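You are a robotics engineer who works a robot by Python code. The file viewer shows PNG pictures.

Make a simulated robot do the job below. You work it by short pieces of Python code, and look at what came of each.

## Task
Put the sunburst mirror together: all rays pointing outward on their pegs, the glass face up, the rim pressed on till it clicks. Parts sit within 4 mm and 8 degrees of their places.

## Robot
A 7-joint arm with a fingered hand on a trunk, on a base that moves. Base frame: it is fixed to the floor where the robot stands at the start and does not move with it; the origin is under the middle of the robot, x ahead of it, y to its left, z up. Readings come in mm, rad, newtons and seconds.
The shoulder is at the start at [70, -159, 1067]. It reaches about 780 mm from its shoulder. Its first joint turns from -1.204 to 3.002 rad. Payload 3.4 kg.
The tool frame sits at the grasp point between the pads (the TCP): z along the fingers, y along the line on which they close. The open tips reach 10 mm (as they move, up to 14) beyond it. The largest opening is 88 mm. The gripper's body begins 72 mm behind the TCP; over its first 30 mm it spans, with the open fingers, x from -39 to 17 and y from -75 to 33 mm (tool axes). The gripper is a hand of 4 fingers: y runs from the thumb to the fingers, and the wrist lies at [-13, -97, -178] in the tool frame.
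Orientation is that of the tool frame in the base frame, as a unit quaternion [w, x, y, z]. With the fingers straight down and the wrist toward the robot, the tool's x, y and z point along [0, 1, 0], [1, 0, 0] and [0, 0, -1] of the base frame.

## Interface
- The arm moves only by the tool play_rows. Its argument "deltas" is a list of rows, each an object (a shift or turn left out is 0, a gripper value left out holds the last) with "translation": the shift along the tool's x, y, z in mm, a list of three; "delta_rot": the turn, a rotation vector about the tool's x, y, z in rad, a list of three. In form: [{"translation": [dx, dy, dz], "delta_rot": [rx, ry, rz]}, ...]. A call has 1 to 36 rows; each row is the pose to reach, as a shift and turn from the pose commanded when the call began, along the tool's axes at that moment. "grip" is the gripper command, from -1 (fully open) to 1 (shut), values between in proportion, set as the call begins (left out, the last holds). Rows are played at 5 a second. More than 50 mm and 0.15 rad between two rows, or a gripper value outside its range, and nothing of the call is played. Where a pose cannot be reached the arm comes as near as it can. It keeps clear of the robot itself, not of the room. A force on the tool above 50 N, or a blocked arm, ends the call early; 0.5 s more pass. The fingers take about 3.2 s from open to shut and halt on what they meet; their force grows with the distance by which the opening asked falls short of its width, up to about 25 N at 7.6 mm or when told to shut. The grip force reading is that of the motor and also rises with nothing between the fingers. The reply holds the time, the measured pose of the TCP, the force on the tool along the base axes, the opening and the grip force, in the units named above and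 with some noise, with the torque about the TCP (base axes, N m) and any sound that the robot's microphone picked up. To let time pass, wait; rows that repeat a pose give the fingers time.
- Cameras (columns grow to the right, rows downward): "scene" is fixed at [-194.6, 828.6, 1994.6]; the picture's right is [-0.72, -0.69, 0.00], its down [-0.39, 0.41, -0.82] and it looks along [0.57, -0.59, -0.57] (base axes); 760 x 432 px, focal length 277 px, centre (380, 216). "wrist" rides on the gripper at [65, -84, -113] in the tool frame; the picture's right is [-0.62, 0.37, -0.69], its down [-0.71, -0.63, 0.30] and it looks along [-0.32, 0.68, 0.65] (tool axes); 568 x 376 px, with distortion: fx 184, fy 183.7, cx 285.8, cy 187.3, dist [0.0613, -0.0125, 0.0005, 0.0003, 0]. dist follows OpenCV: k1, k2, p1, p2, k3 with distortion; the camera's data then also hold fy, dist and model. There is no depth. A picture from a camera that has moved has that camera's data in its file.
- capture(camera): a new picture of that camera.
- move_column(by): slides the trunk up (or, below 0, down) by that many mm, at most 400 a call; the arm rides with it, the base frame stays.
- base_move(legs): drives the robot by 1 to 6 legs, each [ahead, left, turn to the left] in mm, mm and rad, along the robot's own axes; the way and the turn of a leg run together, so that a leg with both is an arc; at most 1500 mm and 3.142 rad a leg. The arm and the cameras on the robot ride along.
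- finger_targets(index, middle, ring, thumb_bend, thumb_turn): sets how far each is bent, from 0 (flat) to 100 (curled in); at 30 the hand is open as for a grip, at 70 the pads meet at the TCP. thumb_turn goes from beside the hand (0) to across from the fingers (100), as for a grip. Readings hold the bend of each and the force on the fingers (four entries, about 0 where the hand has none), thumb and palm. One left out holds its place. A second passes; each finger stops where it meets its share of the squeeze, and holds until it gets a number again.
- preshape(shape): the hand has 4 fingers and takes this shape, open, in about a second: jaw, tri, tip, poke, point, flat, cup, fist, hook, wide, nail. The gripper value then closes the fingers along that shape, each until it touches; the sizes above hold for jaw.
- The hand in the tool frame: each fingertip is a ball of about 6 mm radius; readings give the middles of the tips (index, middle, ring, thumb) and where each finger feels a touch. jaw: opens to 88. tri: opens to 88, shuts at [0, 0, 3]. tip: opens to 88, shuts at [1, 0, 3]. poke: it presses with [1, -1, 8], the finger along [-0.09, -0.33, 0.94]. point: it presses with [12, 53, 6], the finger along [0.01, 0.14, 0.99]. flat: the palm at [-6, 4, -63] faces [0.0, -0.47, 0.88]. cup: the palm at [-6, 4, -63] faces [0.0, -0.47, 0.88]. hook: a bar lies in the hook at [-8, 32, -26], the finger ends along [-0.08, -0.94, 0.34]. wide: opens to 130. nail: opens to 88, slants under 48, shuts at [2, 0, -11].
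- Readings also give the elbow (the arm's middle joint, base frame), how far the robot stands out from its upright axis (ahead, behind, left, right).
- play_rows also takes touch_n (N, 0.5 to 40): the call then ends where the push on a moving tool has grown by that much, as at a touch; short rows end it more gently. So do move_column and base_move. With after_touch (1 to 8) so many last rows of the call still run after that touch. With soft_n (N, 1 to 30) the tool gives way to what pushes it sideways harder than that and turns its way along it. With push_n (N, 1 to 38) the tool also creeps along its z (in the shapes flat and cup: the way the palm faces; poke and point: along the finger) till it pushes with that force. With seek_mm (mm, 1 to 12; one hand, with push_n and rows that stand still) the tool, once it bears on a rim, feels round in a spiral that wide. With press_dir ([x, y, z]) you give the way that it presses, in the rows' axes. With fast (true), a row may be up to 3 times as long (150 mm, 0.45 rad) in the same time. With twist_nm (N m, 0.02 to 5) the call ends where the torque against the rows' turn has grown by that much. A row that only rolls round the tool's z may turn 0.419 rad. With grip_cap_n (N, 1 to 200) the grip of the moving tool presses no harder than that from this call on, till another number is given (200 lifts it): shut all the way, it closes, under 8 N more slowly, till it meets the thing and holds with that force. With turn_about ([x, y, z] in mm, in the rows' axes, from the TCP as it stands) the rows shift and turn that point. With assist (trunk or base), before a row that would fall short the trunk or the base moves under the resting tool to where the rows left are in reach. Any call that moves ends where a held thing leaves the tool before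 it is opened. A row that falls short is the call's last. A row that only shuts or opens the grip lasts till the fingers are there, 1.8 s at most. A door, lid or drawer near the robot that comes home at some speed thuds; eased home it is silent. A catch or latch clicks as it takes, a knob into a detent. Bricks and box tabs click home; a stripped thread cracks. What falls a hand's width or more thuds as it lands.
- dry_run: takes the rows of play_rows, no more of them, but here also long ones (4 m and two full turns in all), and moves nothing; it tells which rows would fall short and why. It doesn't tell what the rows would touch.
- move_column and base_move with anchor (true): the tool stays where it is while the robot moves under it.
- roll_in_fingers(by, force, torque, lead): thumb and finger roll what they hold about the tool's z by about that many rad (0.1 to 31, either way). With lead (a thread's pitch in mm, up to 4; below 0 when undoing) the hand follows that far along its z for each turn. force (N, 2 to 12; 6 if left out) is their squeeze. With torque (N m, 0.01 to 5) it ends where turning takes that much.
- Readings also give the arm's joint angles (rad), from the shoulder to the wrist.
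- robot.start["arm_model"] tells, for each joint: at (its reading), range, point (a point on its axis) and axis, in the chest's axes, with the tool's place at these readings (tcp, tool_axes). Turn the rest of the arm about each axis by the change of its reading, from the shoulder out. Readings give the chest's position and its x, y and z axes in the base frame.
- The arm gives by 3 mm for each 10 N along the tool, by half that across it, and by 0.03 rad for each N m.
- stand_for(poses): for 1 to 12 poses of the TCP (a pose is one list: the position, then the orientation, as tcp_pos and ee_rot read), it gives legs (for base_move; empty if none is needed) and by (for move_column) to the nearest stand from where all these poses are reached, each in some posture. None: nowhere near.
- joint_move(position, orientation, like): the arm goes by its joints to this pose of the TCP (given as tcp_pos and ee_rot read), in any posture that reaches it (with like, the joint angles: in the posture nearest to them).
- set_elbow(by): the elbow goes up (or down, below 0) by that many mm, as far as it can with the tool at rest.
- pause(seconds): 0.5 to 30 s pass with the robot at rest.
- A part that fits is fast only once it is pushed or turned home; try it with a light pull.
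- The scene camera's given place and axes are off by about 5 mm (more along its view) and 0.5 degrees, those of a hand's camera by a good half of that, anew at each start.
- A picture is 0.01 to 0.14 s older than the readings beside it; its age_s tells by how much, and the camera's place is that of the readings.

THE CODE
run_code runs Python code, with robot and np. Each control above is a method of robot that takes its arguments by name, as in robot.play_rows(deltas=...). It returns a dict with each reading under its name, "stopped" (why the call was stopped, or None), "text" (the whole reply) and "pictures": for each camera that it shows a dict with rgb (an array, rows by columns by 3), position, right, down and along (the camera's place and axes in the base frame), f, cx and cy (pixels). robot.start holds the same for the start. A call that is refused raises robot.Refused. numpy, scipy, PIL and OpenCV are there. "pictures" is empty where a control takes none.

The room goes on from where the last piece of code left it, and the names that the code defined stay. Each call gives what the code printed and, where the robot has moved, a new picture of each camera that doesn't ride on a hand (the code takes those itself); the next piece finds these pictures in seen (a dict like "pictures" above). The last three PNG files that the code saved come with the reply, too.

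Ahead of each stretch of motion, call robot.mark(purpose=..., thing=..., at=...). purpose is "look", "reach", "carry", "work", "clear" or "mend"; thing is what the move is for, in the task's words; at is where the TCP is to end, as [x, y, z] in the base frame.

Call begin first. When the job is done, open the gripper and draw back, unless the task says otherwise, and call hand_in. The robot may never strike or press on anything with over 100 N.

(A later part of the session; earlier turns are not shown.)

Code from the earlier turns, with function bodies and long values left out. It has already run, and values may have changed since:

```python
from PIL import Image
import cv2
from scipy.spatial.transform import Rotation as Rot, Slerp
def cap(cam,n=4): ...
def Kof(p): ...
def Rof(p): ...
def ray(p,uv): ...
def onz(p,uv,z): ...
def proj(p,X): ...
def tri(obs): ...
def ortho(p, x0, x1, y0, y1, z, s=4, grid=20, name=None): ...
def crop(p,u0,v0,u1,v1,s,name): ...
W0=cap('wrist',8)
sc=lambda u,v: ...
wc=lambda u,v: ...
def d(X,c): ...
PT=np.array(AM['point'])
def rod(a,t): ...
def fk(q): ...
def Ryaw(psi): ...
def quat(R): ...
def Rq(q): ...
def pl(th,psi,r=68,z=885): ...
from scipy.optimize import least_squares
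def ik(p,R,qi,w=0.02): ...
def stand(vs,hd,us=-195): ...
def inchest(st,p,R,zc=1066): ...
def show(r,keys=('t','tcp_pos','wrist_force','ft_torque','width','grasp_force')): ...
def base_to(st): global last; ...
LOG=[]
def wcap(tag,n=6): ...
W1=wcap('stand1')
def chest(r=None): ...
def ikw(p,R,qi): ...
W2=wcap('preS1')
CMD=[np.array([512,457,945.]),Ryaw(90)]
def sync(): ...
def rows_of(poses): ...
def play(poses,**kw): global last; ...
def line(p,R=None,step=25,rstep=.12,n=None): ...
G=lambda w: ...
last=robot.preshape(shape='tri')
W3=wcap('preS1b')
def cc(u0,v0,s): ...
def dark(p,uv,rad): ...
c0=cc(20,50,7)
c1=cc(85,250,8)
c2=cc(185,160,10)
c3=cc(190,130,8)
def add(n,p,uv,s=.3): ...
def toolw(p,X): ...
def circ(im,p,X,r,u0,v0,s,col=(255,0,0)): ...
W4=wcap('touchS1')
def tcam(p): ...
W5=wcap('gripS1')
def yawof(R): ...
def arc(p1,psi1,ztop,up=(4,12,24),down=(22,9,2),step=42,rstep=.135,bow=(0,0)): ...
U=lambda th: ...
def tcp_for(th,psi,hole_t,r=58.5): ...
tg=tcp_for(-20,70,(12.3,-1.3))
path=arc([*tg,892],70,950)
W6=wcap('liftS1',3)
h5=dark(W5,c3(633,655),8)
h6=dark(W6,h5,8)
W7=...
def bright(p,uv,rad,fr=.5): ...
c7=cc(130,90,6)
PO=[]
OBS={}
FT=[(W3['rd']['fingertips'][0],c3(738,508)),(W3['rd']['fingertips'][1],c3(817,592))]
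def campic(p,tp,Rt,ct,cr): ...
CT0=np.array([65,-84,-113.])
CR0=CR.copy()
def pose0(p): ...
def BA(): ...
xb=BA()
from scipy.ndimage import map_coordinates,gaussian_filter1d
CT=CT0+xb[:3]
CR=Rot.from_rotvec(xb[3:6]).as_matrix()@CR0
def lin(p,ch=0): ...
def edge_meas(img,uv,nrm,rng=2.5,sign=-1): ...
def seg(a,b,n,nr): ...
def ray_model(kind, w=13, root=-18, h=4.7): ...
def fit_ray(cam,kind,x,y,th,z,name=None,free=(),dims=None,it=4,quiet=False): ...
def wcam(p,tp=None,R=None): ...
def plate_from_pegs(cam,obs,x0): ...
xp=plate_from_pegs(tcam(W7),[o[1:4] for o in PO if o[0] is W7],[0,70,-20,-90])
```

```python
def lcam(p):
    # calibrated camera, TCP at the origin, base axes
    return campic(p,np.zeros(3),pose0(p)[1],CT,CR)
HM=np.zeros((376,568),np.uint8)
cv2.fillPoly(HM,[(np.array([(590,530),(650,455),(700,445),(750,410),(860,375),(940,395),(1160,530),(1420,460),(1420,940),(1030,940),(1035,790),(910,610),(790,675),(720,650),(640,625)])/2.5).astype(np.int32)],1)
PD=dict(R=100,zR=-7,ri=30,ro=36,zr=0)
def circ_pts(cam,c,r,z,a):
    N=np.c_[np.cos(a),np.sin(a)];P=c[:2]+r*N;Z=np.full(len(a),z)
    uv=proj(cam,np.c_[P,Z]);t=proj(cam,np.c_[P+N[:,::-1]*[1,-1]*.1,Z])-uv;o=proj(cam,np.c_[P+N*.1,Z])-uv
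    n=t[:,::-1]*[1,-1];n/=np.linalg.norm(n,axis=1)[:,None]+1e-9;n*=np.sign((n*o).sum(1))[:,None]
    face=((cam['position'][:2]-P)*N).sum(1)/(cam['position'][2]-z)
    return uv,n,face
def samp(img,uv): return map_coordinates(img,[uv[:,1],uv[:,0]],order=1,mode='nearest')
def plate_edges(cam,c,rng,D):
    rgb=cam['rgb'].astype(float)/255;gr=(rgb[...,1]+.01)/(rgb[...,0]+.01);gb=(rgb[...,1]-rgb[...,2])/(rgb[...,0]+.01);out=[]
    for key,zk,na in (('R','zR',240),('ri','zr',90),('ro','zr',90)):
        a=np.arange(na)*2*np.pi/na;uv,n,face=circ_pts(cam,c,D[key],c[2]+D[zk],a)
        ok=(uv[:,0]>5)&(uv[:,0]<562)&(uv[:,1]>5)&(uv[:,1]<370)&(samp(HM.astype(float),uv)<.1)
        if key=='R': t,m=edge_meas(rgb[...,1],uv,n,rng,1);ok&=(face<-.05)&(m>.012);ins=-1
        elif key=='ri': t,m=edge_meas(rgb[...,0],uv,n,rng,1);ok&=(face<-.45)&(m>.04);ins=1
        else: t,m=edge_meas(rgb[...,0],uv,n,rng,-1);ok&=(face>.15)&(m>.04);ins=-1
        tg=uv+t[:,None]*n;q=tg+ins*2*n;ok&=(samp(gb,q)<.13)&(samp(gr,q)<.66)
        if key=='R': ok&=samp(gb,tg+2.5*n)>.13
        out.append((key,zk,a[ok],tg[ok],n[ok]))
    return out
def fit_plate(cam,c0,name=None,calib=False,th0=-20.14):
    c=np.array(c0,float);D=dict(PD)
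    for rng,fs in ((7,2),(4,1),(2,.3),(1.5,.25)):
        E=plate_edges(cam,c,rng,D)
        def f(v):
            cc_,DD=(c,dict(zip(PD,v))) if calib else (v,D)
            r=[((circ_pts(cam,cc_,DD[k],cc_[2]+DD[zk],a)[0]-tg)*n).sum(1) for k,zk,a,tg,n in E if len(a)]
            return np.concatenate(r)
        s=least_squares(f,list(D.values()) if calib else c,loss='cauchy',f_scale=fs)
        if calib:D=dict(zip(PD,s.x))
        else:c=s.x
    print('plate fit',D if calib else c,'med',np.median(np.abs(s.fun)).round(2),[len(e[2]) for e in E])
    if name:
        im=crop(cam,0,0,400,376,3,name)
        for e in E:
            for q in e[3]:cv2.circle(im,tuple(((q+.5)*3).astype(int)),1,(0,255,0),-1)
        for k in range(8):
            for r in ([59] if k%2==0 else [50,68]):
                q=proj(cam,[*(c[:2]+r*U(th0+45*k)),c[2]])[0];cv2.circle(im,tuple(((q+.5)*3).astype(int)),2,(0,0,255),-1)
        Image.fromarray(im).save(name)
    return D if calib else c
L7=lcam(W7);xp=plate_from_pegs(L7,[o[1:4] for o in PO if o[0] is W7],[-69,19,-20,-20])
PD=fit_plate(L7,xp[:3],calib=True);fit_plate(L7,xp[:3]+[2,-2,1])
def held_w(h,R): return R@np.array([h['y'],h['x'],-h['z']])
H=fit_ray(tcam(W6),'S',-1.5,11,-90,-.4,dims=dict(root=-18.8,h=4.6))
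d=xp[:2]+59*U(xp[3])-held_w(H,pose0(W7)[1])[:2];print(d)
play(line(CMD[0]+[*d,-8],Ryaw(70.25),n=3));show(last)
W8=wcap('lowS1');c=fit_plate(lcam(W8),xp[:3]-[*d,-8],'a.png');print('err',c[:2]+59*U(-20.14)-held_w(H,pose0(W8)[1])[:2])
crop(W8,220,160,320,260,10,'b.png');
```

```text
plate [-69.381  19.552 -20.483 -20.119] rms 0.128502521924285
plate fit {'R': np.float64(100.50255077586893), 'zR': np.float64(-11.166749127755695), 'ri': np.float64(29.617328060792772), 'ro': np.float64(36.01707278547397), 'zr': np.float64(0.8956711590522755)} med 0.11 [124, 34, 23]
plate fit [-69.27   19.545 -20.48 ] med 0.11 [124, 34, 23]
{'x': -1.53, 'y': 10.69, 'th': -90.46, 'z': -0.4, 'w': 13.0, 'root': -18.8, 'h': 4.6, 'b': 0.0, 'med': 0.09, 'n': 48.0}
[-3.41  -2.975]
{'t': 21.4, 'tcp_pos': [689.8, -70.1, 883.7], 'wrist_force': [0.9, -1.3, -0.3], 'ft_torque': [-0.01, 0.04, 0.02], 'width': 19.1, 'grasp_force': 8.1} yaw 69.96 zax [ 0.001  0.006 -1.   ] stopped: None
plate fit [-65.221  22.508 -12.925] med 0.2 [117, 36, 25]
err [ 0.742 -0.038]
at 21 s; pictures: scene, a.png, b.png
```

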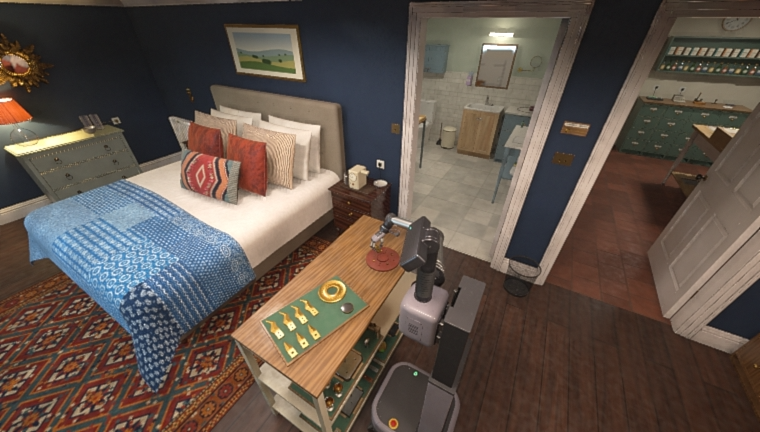

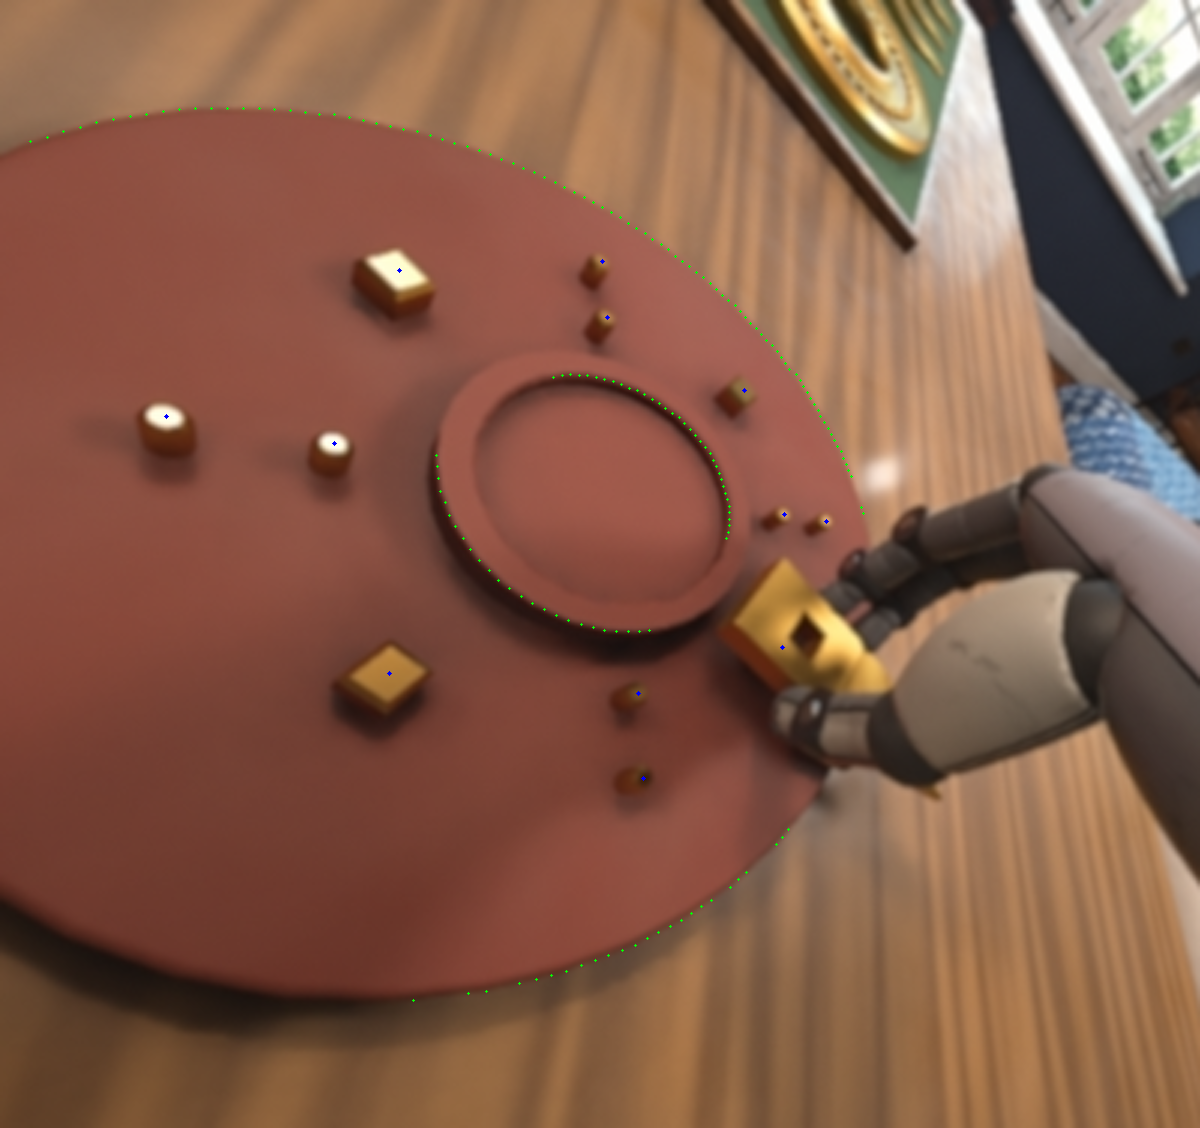

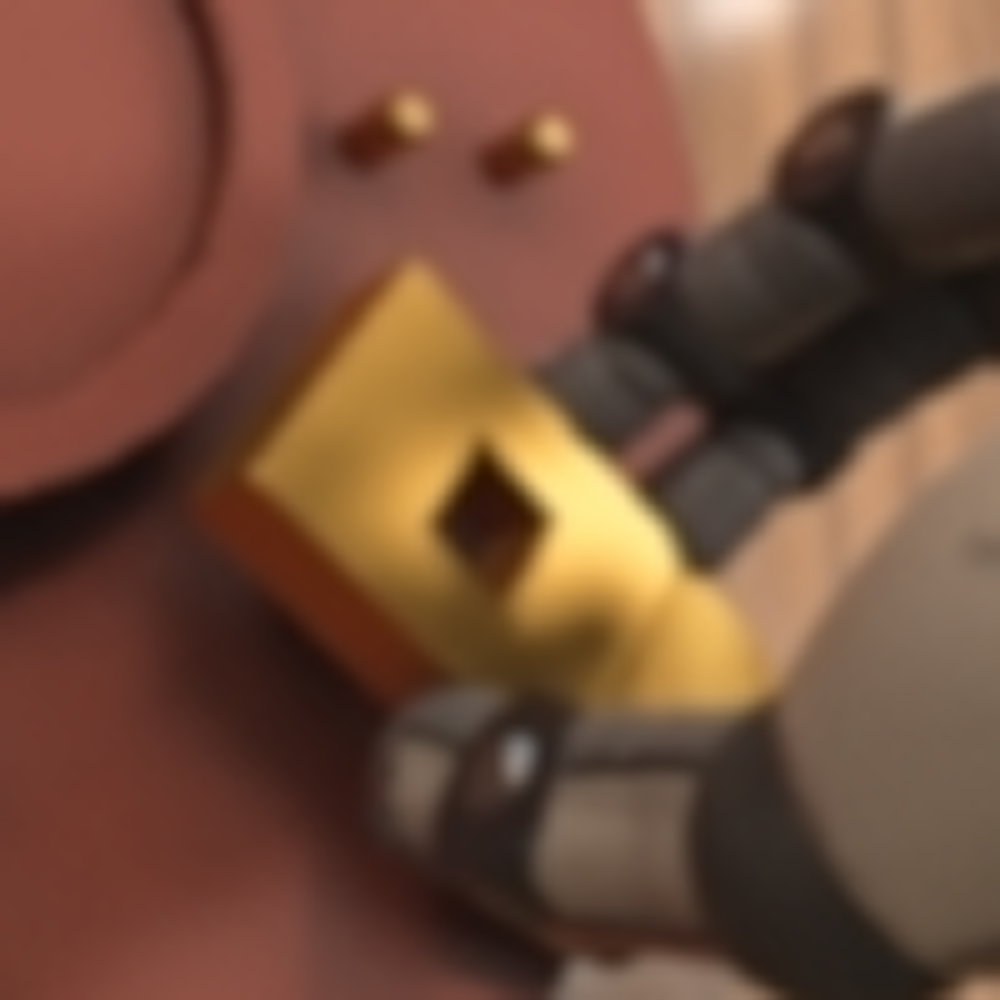

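```python
p0=CMD[0]+[.5,0,0];R=CMD[1];print(p0)
play([(p0-[0,0,dz],R) for dz in np.arange(1.5,16,1.25)],touch_n=3);print(last['text'])
W9=wcap('seatS1');c=fit_plate(lcam(W9),[-65.7,22.5,871-last['tcp_pos'][2]],'a.png');print('err',c[:2]+59*U(-20.14)-held_w(H,pose0(W9)[1])[:2])
fit_ray(tcam(W9),'S',-1.5,11,-90,-.4,dims=dict(root=-18.8,h=4.6))
crop(W9,220,160,320,260,10,'b.png');
```

```text
[689.564 -69.468 884.   ]
t: 23.8
tcp_pos: [688.3, -70.2, 874.6]
ee_rot: [-0.001, 0.174, 0.985, 0.003]
wrist_force: [0.2, -0.4, 1.2]
ft_torque: [-0.02, 0.01, 0.02]
width: 18.9
grasp_force: 8.5
shape: tri
bend: [61.0, 62.0, 100.0, 60.0, 100.0]
finger forces: [5.0, 3.9, 0.2, 0.0, 9.3, 0.0]
fingertips: [[6.3, 14.4, 3.6], [-6.2, 14.5, 3.7], [-21.7, -3.9, -54.8], [-0.2, -19.4, 3.2]]
touch: [[6.5, 11.3, 4.5], [-7.7, 11.6, 3.2], -, [-0.3, -15.2, 3.8]]
joint angles: [1.911, 1.37, 1.107, 1.292, -0.862, -1.19, -1.223]
elbow: [375.2, -178.3, 1083.1]
joints allow a turn about the tool's z of: [4.189, -1.222]
trunk travel left (down, up): [-689.0, 151.0]
robot x, y, heading: [120.6, 199.1, 0.248]
stands out: [529.0, 243.0, 262.0, 544.0]
chest position: [124.6, 196.5, 1067.4]
chest axes: [[0.9691, 0.2466, -0.0003], [-0.2466, 0.9691, 0.0019], [0.0008, -0.0018, 1.0]]
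stopped in row 10: the force on the tool changed by as much as was asked; the commanded pose now lies on the row's line, as far along as the tool got
plate fit [-65.143  22.859  -3.285] med 0.2 [121, 37, 26]
err [0.819 0.307]
{'x': -1.7, 'y': 10.68, 'th': -90.17, 'z': -0.4, 'w': 13.0, 'root': -18.8, 'h': 4.6, 'b': 0.0, 'med': 0.1, 'n': 34.0}
at 24 s; pictures: scene, a.png, b.png
```

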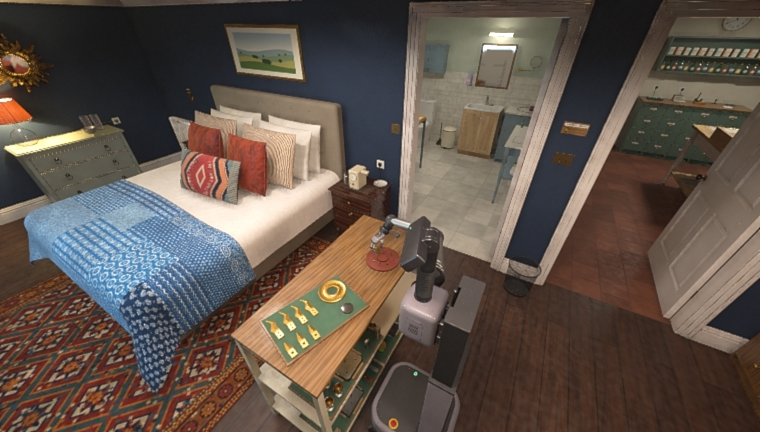

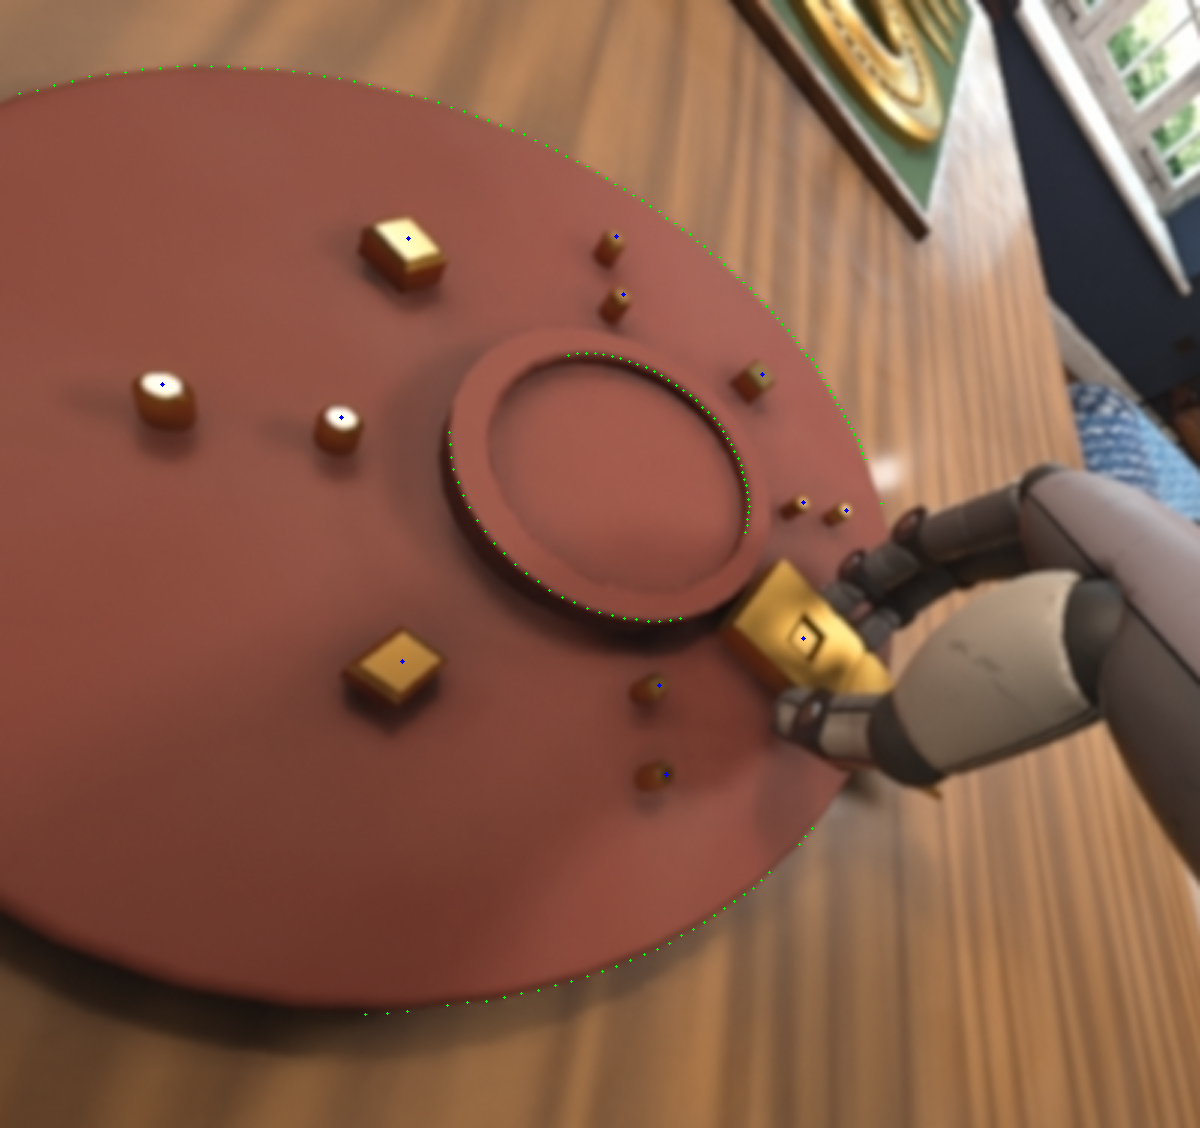

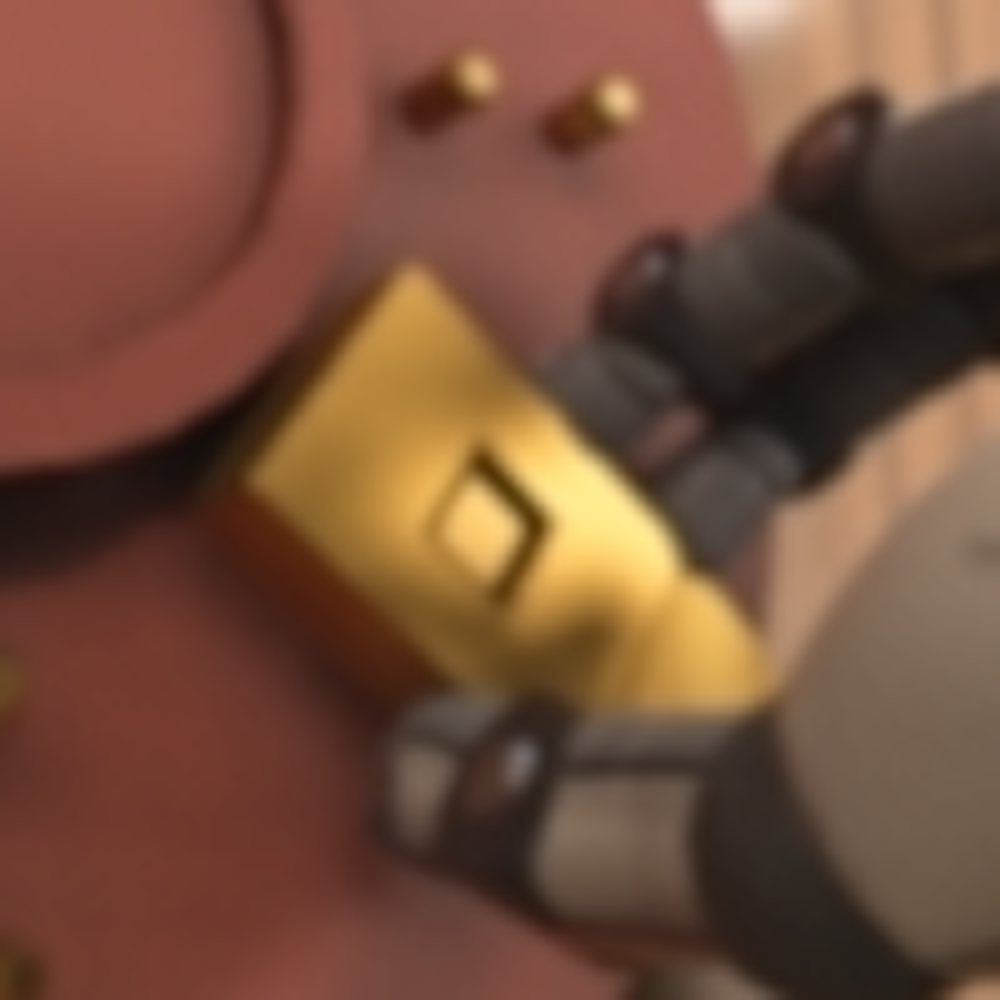

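```python
robot.mark(purpose='work',thing='first short ray',at=[689.5,-69.5,873])
CMD[0]=np.array([689.56,-69.47,874.0])
play([(CMD[0]-[0,0,dz],R) for dz in (1,2,2,2)]);print(last['text'])
W10=wcap('pressS1');c=fit_plate(lcam(W10),[-65.7,22.5,871-last['tcp_pos'][2]]);print('err',c[:2]+59*U(-20.14)-held_w(H,pose0(W10)[1])[:2])
fit_ray(tcam(W10),'S',-1.5,11,-90,-.4,dims=dict(root=-18.8,h=4.6))
crop(W10,220,160,320,260,10,'b.png');
```

```text
t: 24.7
tcp_pos: [688.5, -70.1, 874.5]
ee_rot: [0.0, 0.174, 0.985, 0.003]
wrist_force: [-1.1, -2.3, 4.2]
mean force: [-0.65, -1.86, 3.36]
ft_torque: [-0.04, 0.02, 0.02]
width: 18.9
grasp_force: 8.0
shape: tri
bend: [61.0, 62.0, 100.0, 60.0, 100.0]
finger forces: [5.5, 3.7, 0.0, 0.0, 12.1, 0.1]
fingertips: [[6.3, 14.4, 3.6], [-6.2, 14.5, 3.7], [-21.7, -3.9, -54.8], [-0.2, -19.4, 3.2]]
touch: [[6.9, 12.4, 5.0], [-7.6, 11.4, 3.1], -, [1.0, -16.9, 4.4]]
joint angles: [1.909, 1.367, 1.105, 1.288, -0.86, -1.187, -1.225]
elbow: [375.6, -179.8, 1082.1]
joints allow a turn about the tool's z of: [4.189, -1.222]
trunk travel left (down, up): [-689.0, 151.0]
robot x, y, heading: [120.6, 199.0, 0.248]
stands out: [529.0, 243.0, 262.0, 543.0]
chest position: [124.7, 195.0, 1065.7]
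chest axes: [[0.9692, 0.2464, 0.0004], [-0.2464, 0.9692, 0.0018], [0.0001, -0.0018, 1.0]]
plate fit [-65.296  22.716  -3.158] med 0.19 [118, 37, 25]
err [0.664 0.161]
{'x': -1.84, 'y': 10.69, 'th': -89.98, 'z': -0.4, 'w': 13.0, 'root': -18.8, 'h': 4.6, 'b': 0.0, 'med': 0.09, 'n': 34.0}
at 25 s; pictures: scene, b.png
```

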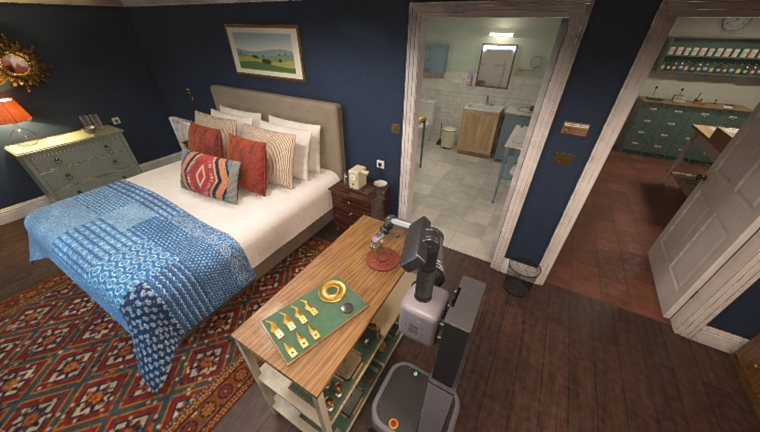

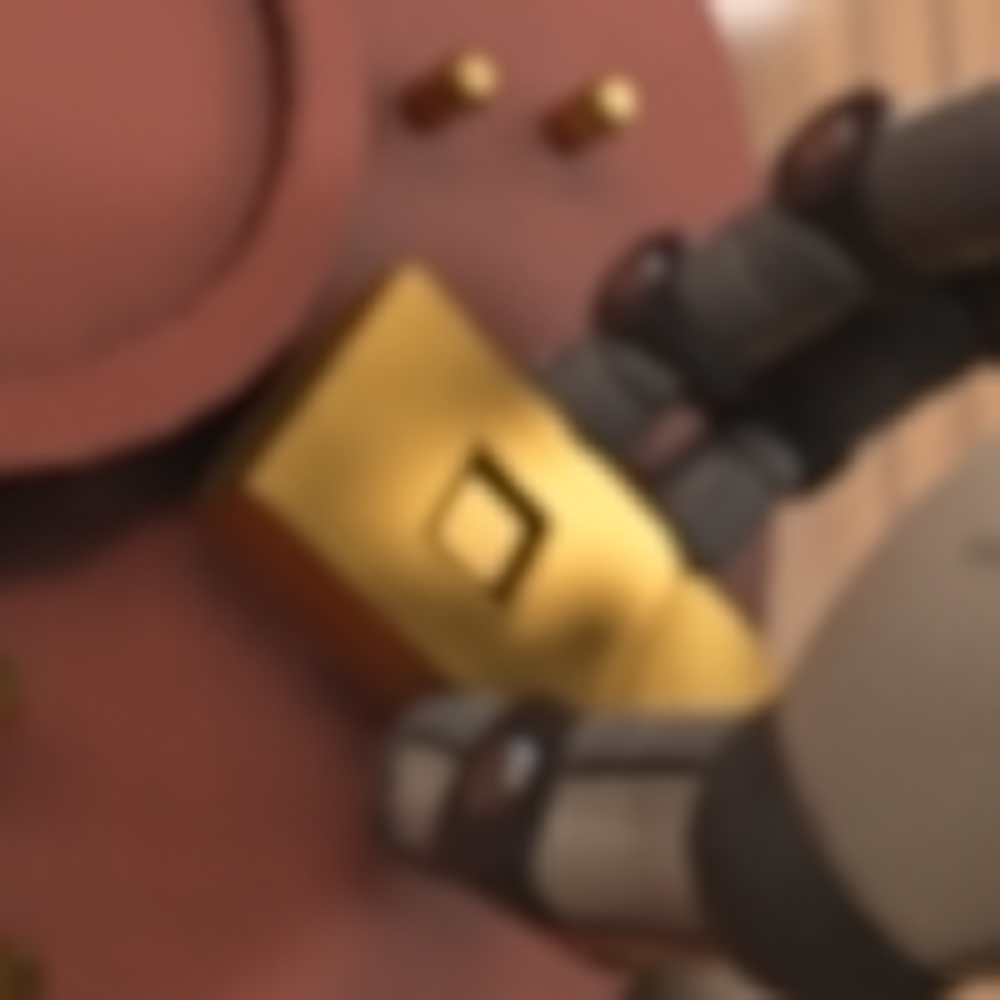

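```python
robot.mark(purpose='clear',thing='first short ray',at=[689,-69.5,900])
x,y=689.2,-69.5
play([(np.array([x,y,z]),R) for z in (874.5,875,875.5,877,885,900)],grip=G(34));show(last)
W11=wcap('relS1');L=lcam(W11);c=fit_plate(L,[-65.7,22.5,871-last['tcp_pos'][2]])
hp=c[:2]+59*U(-20.14);print(hp)
for dz in (1,2,3): fit_ray(L,'S',*hp,-20,c[2]+dz,dims=dict(root=-18.8,h=4.6))
crop(W11,200,170,300,270,10,'b.png');
```

```text
{'t': 26.5, 'tcp_pos': [689.2, -70.1, 899.1], 'wrist_force': [0.0, 0.2, 0.2], 'ft_torque': [0.0, -0.02, 0.01], 'width': 32.6, 'grasp_force': 0.2} yaw 69.96 zax [ 0.001  0.006 -1.   ] stopped: None
plate fit [-65.644  22.322 -29.238] med 0.11 [126, 33, 24]
[-10.252   2.007]
{'x': -10.28, 'y': 2.47, 'th': -19.58, 'z': -28.24, 'w': 13.0, 'root': -18.8, 'h': 4.6, 'b': 0.0, 'med': 0.1, 'n': 44.0}
{'x': -10.68, 'y': 2.02, 'th': -19.64, 'z': -27.24, 'w': 13.0, 'root': -18.8, 'h': 4.6, 'b': 0.0, 'med': 0.11, 'n': 42.0}
{'x': -11.1, 'y': 1.6, 'th': -19.82, 'z': -26.24, 'w': 13.0, 'root': -18.8, 'h': 4.6, 'b': 0.0, 'med': 0.22, 'n': 39.0}
at 26 s; pictures: scene, b.png
```

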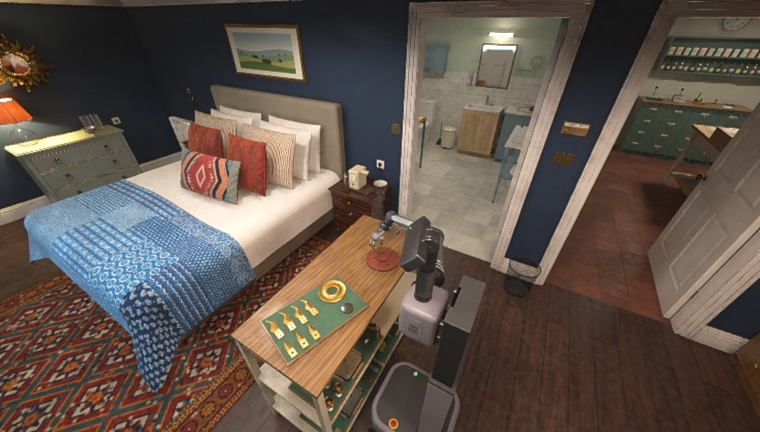

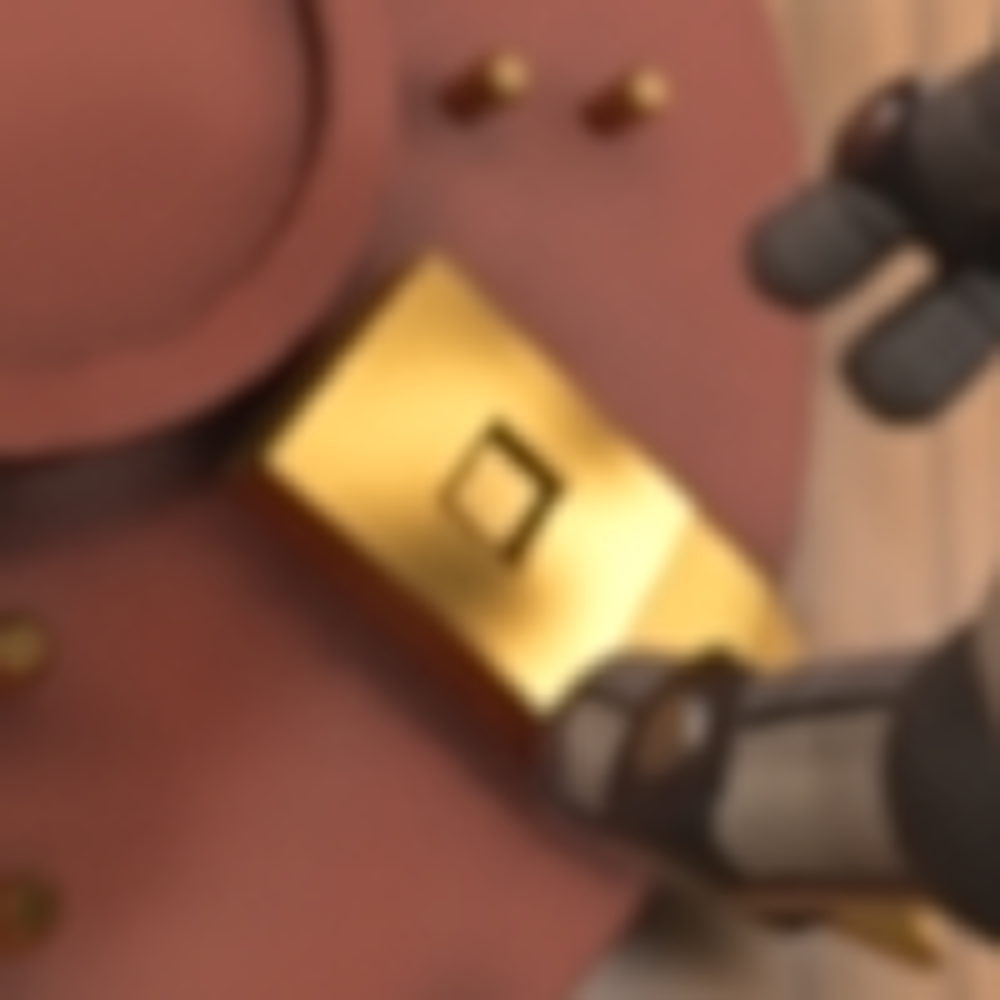

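```python
C=np.array([623.7,-47.0]);TH0=-20.14;ZP=871.0;ZT=872.7
DS=dict(root=-18.8,h=4.6);DL=dict(root=-19,h=2.7)
RAY={}
for n,x,y,th in [('S2',494.5,514.7,-7),('S3',498,570.5,-7),('S4',497,625.5,-1)]:
    r=fit_ray(wcam(W2),'S',x,y,th,ZT,dims=DS);RAY[n]=(r['x'],r['y'],r['th'])
# long rays from the scene view, shifted by what L1 showed
for n,x,y,th in [('L1',608.5,448.7,-1.7),('L2',607.5,508,-2),('L3',617,564.5,-3),('L4',621.5,623,-1)]:
    RAY[n]=(x-9.4,y+2.5,th)
def grip_xy(n,off=10): x,y,th=RAY[n];return np.array([x,y])+off*U(th)
for vs in (150,200,250):
  st=stand(vs,14.2,-205);print('vs',vs)
  for n,ty,th in [('L3',1,-65),('S2',-1,160),('S4',1,-110),('L1',-1,25),('S3',-1,70),('L2',-1,115),('L4',1,-155)]:
    o=[]
    for p,psi in (([*grip_xy(n),875],RAY[n][2]+90*ty),([*(C+69*U(th)),875],th+90*ty)):
        pc,Rc=inchest(st,p,Ryaw(psi),1066);wr=pc+Rc@[-13,-97,-178];o.append(round(np.linalg.norm(wr-PT[1])))
        best=min((ik(pc,Rc,np.array([1.9,.3 if p[1]>200 else 1.4,1.1,1.2,-1.3,-1.,j7])) for j7 in (-1,.5,2)),key=lambda a:round(a[1],1)+(a[0][5]>0));o.append(best[0].round(2));o.append(round(best[1],1))
    print(n,th,*o)
```

```text
{'x': 494.86, 'y': 514.43, 'th': -6.66, 'z': 872.7, 'w': 13.0, 'root': -18.8, 'h': 4.6, 'b': 0.0, 'med': 0.09, 'n': 51.0}
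{'x': 498.64, 'y': 570.68, 'th': -5.66, 'z': 872.7, 'w': 13.0, 'root': -18.8, 'h': 4.6, 'b': 0.0, 'med': 0.12, 'n': 52.0}
{'x': 497.86, 'y': 624.6, 'th': -0.65, 'z': 872.7, 'w': 13.0, 'root': -18.8, 'h': 4.6, 'b': 0.0, 'med': 0.11, 'n': 38.0}
vs 150
L3 -65 506 [ 1.73  0.28  1.26  1.19 -0.99 -0.81 -0.57] 0.0 524 [ 1.94  1.55  1.14  1.05 -1.07 -1.04 -0.83] 0.0
S2 160 512 [ 2.11 -0.35  0.71  1.15 -0.67 -1.67  2.91] 0.0 471 [ 1.98  1.75  1.2   1.42 -1.02 -1.42 -1.33] 0.0
S4 -110 459 [ 1.84  0.17  1.19  1.49 -1.17 -0.63 -0.14] 0.0 427 [ 2.02  1.89  1.22  1.66 -1.96 -1.06  0.45] 0.0
L1 25 532 [ 2.02 -0.24  0.53  0.98 -0.8  -1.64  2.57] 0.0 460 [ 2.13  1.24  0.8   1.48 -2.03 -1.38  1.67] 0.0
S3 70 559 [ 1.78 -0.35  1.12  0.82 -1.16 -1.96  2.95] 13.0 393 [ 1.97  1.62  1.15  1.83 -2.1  -1.12  0.93] 0.0
L2 115 572 [ 1.69 -0.35  0.99  0.44 -1.31 -1.96  2.52] 0.9 399 [ 1.92  1.84  1.26  1.81 -1.5  -0.99 -0.25] 0.0
L4 -155 546 [ 1.65  0.03  1.34  0.84 -0.97 -0.91 -0.67] 0.0 371 [ 1.97  1.83  1.2   1.94 -2.3  -1.58  1.49] 0.0
vs 200
L3 -65 494 [ 1.74  0.42  1.25  1.28 -0.98 -0.82 -0.63] 0.0 568 [ 1.71  1.32  1.21  0.53 -0.78 -1.17 -1.15] 0.0
S2 160 482 [ 2.24 -0.3   0.57  1.35 -0.58 -1.52  2.82] 0.0 514 [ 1.98  1.64  1.16  1.13 -0.95 -1.5  -1.51] 0.0
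S4 -110 436 [ 1.88  0.33  1.15  1.62 -1.15 -0.61 -0.21] 0.0 470 [ 1.94  1.81  1.26  1.42 -1.82 -0.98  0.27] 0.0
L1 25 511 [ 2.11 -0.15  0.45  1.15 -0.78 -1.53  2.54] 0.0 488 [ 2.09  1.24  0.82  1.31 -2.   -1.29  1.53] 0.0
S3 70 526 [ 2.03 -0.35  0.74  1.03 -0.76 -1.74  2.87] 0.0 426 [ 1.97  1.63  1.15  1.67 -2.02 -1.05  0.76] 0.0
L2 115 548 [ 1.93 -0.26  0.57  0.82 -0.86 -1.72  2.54] 0.0 439 [ 1.93  1.81  1.25  1.61 -1.39 -1.01 -0.45] 0.0
L4 -155 529 [ 1.67  0.2   1.32  1.01 -0.96 -0.89 -0.69] 0.0 408 [ 2.02  1.82  1.18  1.76 -2.3  -1.48  1.35] 0.0
vs 250
L3 -65 486 [ 1.74  0.55  1.25  1.33 -0.95 -0.85 -0.72] 0.0 612 [ 1.65  1.19  0.91  0.2  -0.36 -1.24 -1.33] 30.3
S2 160 456 [ 2.33 -0.24  0.48  1.51 -0.57 -1.41  2.76] 0.0 558 [ 1.81  1.45  1.18  0.7  -0.8  -1.61 -1.75] 0.0
S4 -110 417 [ 1.88  0.49  1.14  1.72 -1.15 -0.63 -0.29] 0.0 515 [ 1.94  1.69  1.22  1.12 -1.64 -0.92  0.04] 0.0
L1 25 495 [ 2.16 -0.06  0.39  1.26 -0.81 -1.45  2.5 ] 0.0 520 [ 1.98  1.22  0.9   1.08 -1.95 -1.19  1.36] 0.0
S3 70 497 [ 2.17 -0.29  0.59  1.25 -0.65 -1.57  2.8 ] 0.0 463 [ 1.95  1.6   1.16  1.47 -1.91 -0.97  0.57] 0.0
L2 115 527 [ 2.05 -0.18  0.43  1.02 -0.77 -1.57  2.5 ] 0.0 481 [ 1.95  1.74  1.22  1.36 -1.26 -1.05 -0.65] 0.0
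L4 -155 516 [ 1.69  0.34  1.31  1.11 -0.94 -0.9  -0.74] 0.0 448 [ 2.    1.78  1.19  1.55 -2.26 -1.37  1.22] 0.0
at 26 s; pictures: none, as the robot has not moved
```

```python
hT=0.249;LV=np.array([-np.sin(hT),np.cos(hT)])
def step_left(d):
    global last
    p0=np.array(last['tcp_pos']);last=robot.base_move(legs=[[0,float(d),0]]);sync();show(last);print(last['chest position'],last['robot x, y, heading'])
def hover_fit(n,tag=None):
    p=wcap('hov'+n);kind=n[0];x,y,th=RAY[n];cam=wcam(p,tp=(pose0(p)[0]+CMD[0])/2)
    r=fit_ray(cam,kind,x,y,th,ZT,dims=DS if kind=='S' else DL,quiet=True)
    r=fit_ray(cam,kind,r['x'],r['y'],r['th'],ZT,dims=DS if kind=='S' else DL,name='a.png')
    RAY[n]=(r['x'],r['y'],r['th']);crop(p,0,0,568,376,2,'w.png');return r
g=grip_xy('L3')
robot.mark(purpose='reach',thing='long ray',at=[*map(float,g),873])
path=arc([*(g-140*LV),908],87,945,up=(),down=());dr=robot.dry_run(deltas=rows_of(path));print(len(path),dr['text'][:200])
if 'every row is in reach' in dr['text']:
    play(path,grip=G(38));show(last);step_left(140);r=hover_fit('L3')
```

```text
15 every row is in reach
fingertips at the last pose, as now bent (base frame): [[646.0, 454.0, 905.0], [660.0, 453.0, 906.0], [673.0, 424.0, 956.0], [651.0, 407.0, 906.0]]
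{'t': 29.9, 'tcp_pos': [651.7, 431.3, 909.1], 'wrist_force': [0.7, 0.1, -0.2], 'ft_torque': [0.02, 0.01, -0.02], 'width': 35.5, 'grasp_force': 0.1} yaw 87.02 zax [-0.006 -0.004 -1.   ] stopped: None
{'t': 31.7, 'tcp_pos': [616.6, 566.1, 909.2], 'wrist_force': [-0.6, 0.6, -0.2], 'ft_torque': [-0.01, 0.0, 0.0], 'width': 35.5, 'grasp_force': 0.0} yaw 86.91 zax [-0.004 -0.004 -1.   ] stopped: None
[89.8, 333.6, 1066.8] [90.2, 335.1, 0.245]
{'x': 607.92, 'y': 567.42, 'th': -5.86, 'z': 872.7, 'w': 13.0, 'root': -19.0, 'h': 2.7, 'b': 0.0, 'med': 0.08, 'n': 55.0}
at 32 s; pictures: scene, a.png, w.png
```

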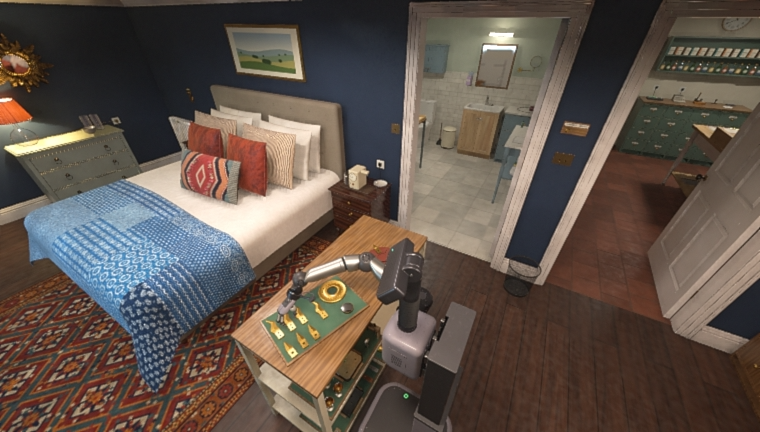

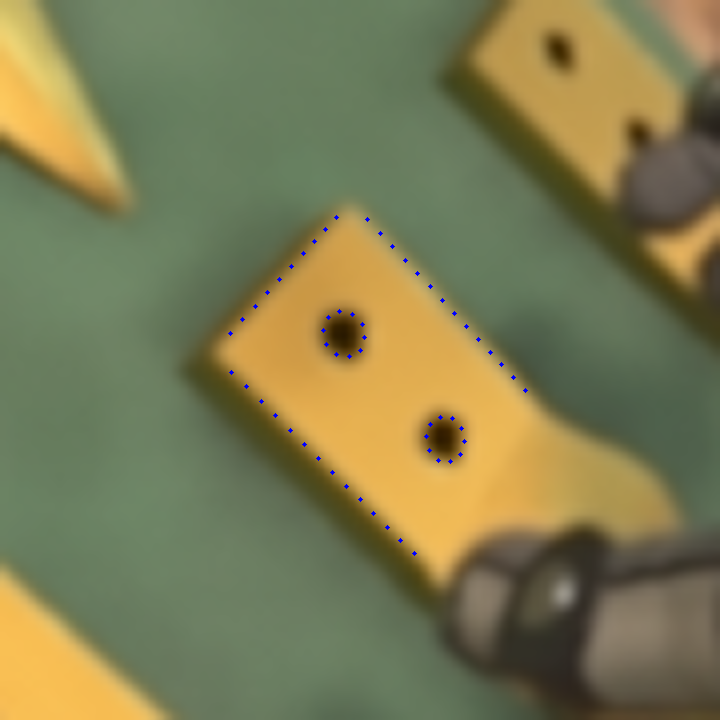

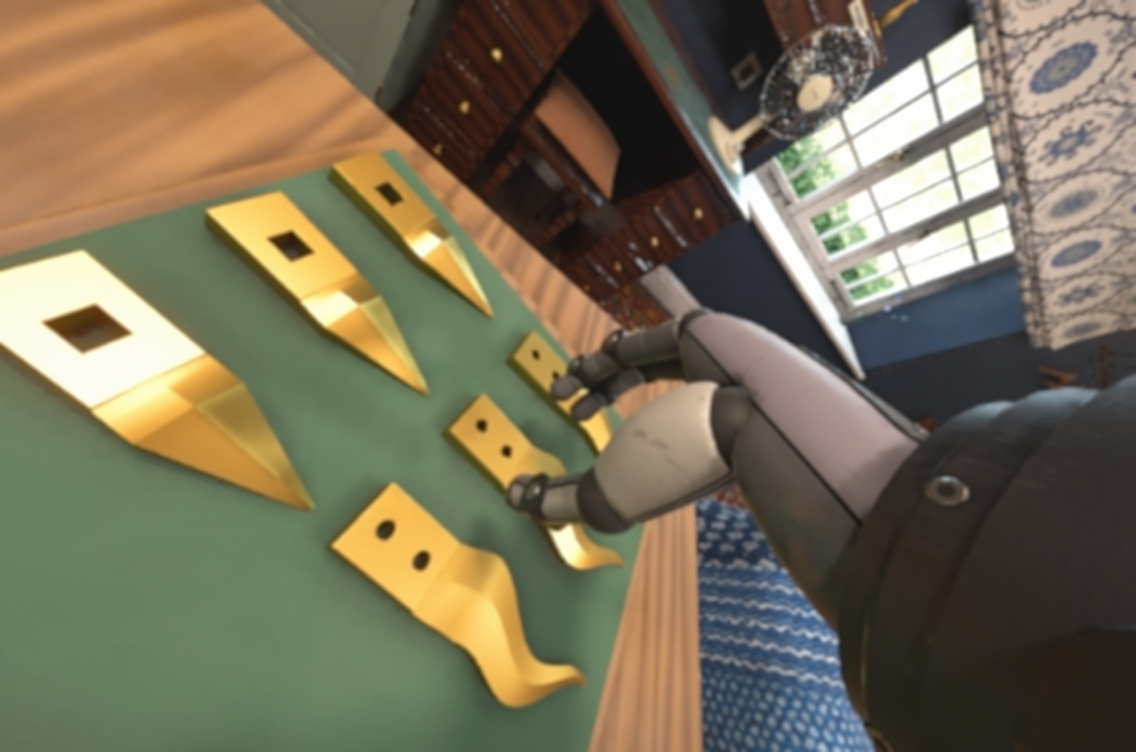

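```python
cam=wcam(LOG[-1])
for n in ('L2','L4','S2','S3','S4'):
    r=fit_ray(cam,n[0],*RAY[n],ZT,dims=DS if n[0]=='S' else DL,quiet=True);r=fit_ray(cam,n[0],r['x'],r['y'],r['th'],ZT,dims=DS if n[0]=='S' else DL,free=('w','root','h'))
    if n[0]=='L':RAY[n]=(r['x'],r['y'],r['th'])
def held_fit(p,kind,ty,z=-.4,name=None,init=None,**kw):
    x,y,th=(init['x'],init['y'],init['th']) if init else (-1,10*ty,-90*ty)
    return fit_ray(tcam(p),kind,x,y,th,z,dims=DS if kind=='S' else DL,name=name,**kw)
def pick(n,ty):
    global H
    g=grip_xy(n);R=Ryaw(RAY[n][2]+90*ty)
    robot.mark(purpose='reach',thing='short ray' if n[0]=='S' else 'long ray',at=[*map(float,g),873])
    path=line([*g,888],R,n=4)+[(np.array([*g,z]),R) for z in (883,879,876,874.5,873,872,871)]
    play(path,touch_n=3);show(last);print(last['finger forces'],last.get('touch'))
    if last['tcp_pos'][2]>876.5: print('HIGH STOP');crop(wcap('x'),190,130,340,270,8,'a.png');return False
    if last['stopped']:CMD[0][:2]=g
    play([(CMD[0],CMD[1])],grip=1,grip_cap_n=8);show(last);print(last['finger forces'],last['fingertips'])
    p=wcap('grip'+n);H=held_fit(p,n[0],ty,name='a.png');held_fit(p,n[0],ty,init=H,free=('z',))
    ft=np.array(last['fingertips']);print('finger centre',((ft[0,1]+ft[1,1])/2+ft[3,1])/2+.75);return True
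def carry_path(k,ty,zh=890):
    th=TH0+45*k;psi=th-H['th'];psi=(psi+180)%360-180
    tg=C+59*U(th)-held_w(H,Ryaw(psi))[:2]
    path=arc([*tg,zh],psi,950);dr=robot.dry_run(deltas=rows_of(path));print(len(path),tg,psi,dr['text'].split('fingertips')[0]);return path,'every row is in reach' in dr['text']
if pick('L3',1): path,ok=carry_path(-1,1)
```

```text
{'x': 600.03, 'y': 512.12, 'th': -6.89, 'z': 872.7, 'w': 12.84, 'root': -18.98, 'h': 3.01, 'b': 0.0, 'med': 0.03, 'n': 58.0}
{'x': 611.73, 'y': 624.06, 'th': -1.18, 'z': 872.7, 'w': 13.23, 'root': -18.66, 'h': 2.3, 'b': 0.0, 'med': 0.09, 'n': 52.0}
code17:29: RuntimeWarning: invalid value encountered in divide
  n=t[:,::-1]*[1,-1];n/=np.linalg.norm(n,axis=1)[:,None];n*=np.sign((n*o).sum(1))[:,None];return uv,n
{'x': 496.18, 'y': 517.09, 'th': -6.61, 'z': 872.7, 'w': 12.79, 'root': -18.72, 'h': 4.96, 'b': 0.0, 'med': 0.04, 'n': 36.0}
{'x': 500.0, 'y': 574.08, 'th': -5.92, 'z': 872.7, 'w': 12.9, 'root': -18.71, 'h': 4.75, 'b': 0.0, 'med': 0.09, 'n': 54.0}
{'x': 499.33, 'y': 628.96, 'th': -0.62, 'z': 872.7, 'w': 13.09, 'root': -18.46, 'h': 4.61, 'b': 0.0, 'med': 0.08, 'n': 47.0}
{'t': 34.2, 'tcp_pos': [619.4, 565.9, 872.2], 'wrist_force': [0.6, -0.6, 3.0], 'ft_torque': [0.0, 0.0, 0.01], 'width': 35.8, 'grasp_force': 0.1} yaw 84.15 zax [-0.002  0.004 -1.   ] stopped: None
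[0.9, 0.1, 0.0, 0.0, 1.4, 0.0] [[11.4, 26.2, 9.7], None, None, [3.8, -29.2, 10.3]]
{'t': 35.7, 'tcp_pos': [618.5, 564.0, 872.8], 'wrist_force': [0.3, -1.5, 3.4], 'ft_torque': [-0.05, 0.01, 0.0], 'width': 19.0, 'grasp_force': 8.8} yaw 84.15 zax [-0.004  0.002 -1.   ] stopped: None
[6.1, 2.7, 0.0, 0.0, 9.8, 0.0] [[7.8, 15.0, 3.6], [-6.9, 16.2, 2.7], [-21.0, -6.1, -49.6], [0.2, -20.0, 2.4]]
{'x': -2.07, 'y': 10.06, 'th': -87.75, 'z': -0.4, 'w': 13.0, 'root': -19.0, 'h': 2.7, 'b': 0.0, 'med': 0.1, 'n': 51.0}
{'x': -1.86, 'y': 9.96, 'th': -87.68, 'z': -0.67, 'w': 13.0, 'root': -19.0, 'h': 2.7, 'b': 0.0, 'med': 0.1, 'n': 52.0}
finger centre -1.4500000000000002
25 [ 654.287 -109.025] 22.611956399583704 every row is in reach
at 36 s; pictures: scene, a.png
```

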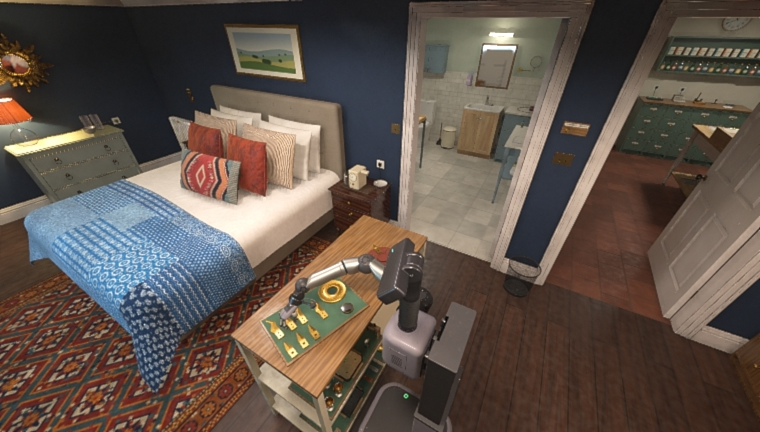

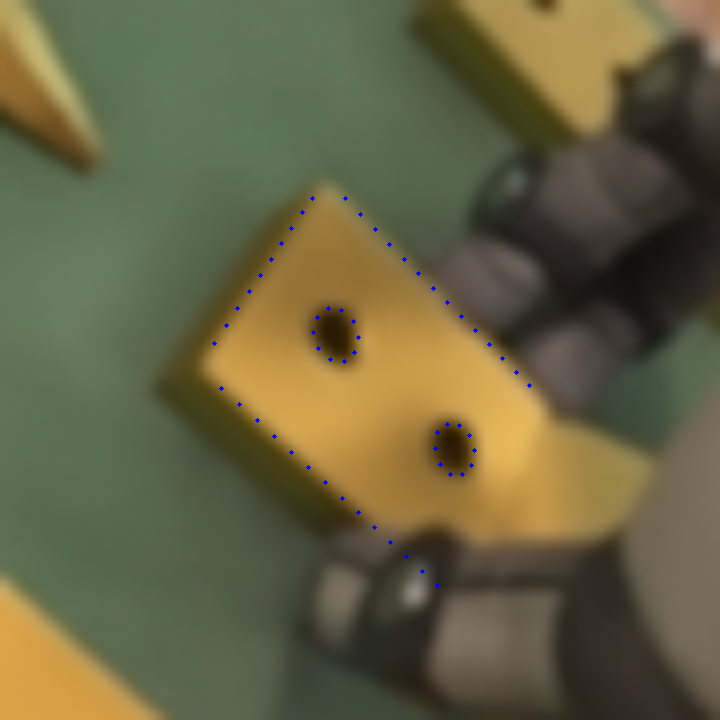

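```python
def hover_plate(k,kind,ty,tag='hovP'):
    global H,CL
    p=wcap(tag);cam=lcam(p);R=pose0(p)[1]
    H=held_fit(p,kind,ty,z=H['z'],init=H,name='b.png');held_fit(p,kind,ty,init=H,free=('z',))
    CL=fit_plate(cam,np.r_[C,ZP]-CMD[0],'a.png');th=TH0+45*k
    d=CL[:2]+59*U(th)-held_w(H,R)[:2];dpsi=(th-H['th']-yawof(R)+180)%360-180
    print('plate world',CL+CMD[0],'shift',d,'dpsi',round(dpsi,2));return d,dpsi
robot.mark(purpose='carry',thing='long ray',at=[*map(float,path[-1][0][:2]),874])
play(path);show(last);print(last['joint angles'],last['finger forces'])
d,dpsi=hover_plate(-1,'L',1)
```

```text
{'t': 42.0, 'tcp_pos': [655.4, -109.5, 888.6], 'wrist_force': [1.0, 1.1, -0.1], 'ft_torque': [0.01, 0.02, 0.02], 'width': 18.6, 'grasp_force': 7.7} yaw 23.0 zax [ 0.001  0.002 -1.   ] stopped: None
[2.346, 1.578, 0.805, 1.115, -1.169, -1.059, -0.719] [5.1, 3.7, 0.1, 0.0, 8.5, 0.1]
{'x': -1.64, 'y': 10.15, 'th': -86.86, 'z': -0.4, 'w': 13.0, 'root': -19.0, 'h': 2.7, 'b': 0.0, 'med': 0.15, 'n': 34.0}
{'x': -0.31, 'y': 9.39, 'th': -87.78, 'z': -2.49, 'w': 13.0, 'root': -19.0, 'h': 2.7, 'b': 0.0, 'med': 0.1, 'n': 43.0}
plate fit [-31.591  62.262 -18.153] med 0.11 [92, 34, 24]
plate world [622.696 -46.762 871.847] shift [-1.325  0.014] dpsi -1.21
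at 42 s; pictures: scene, b.png, a.png
```

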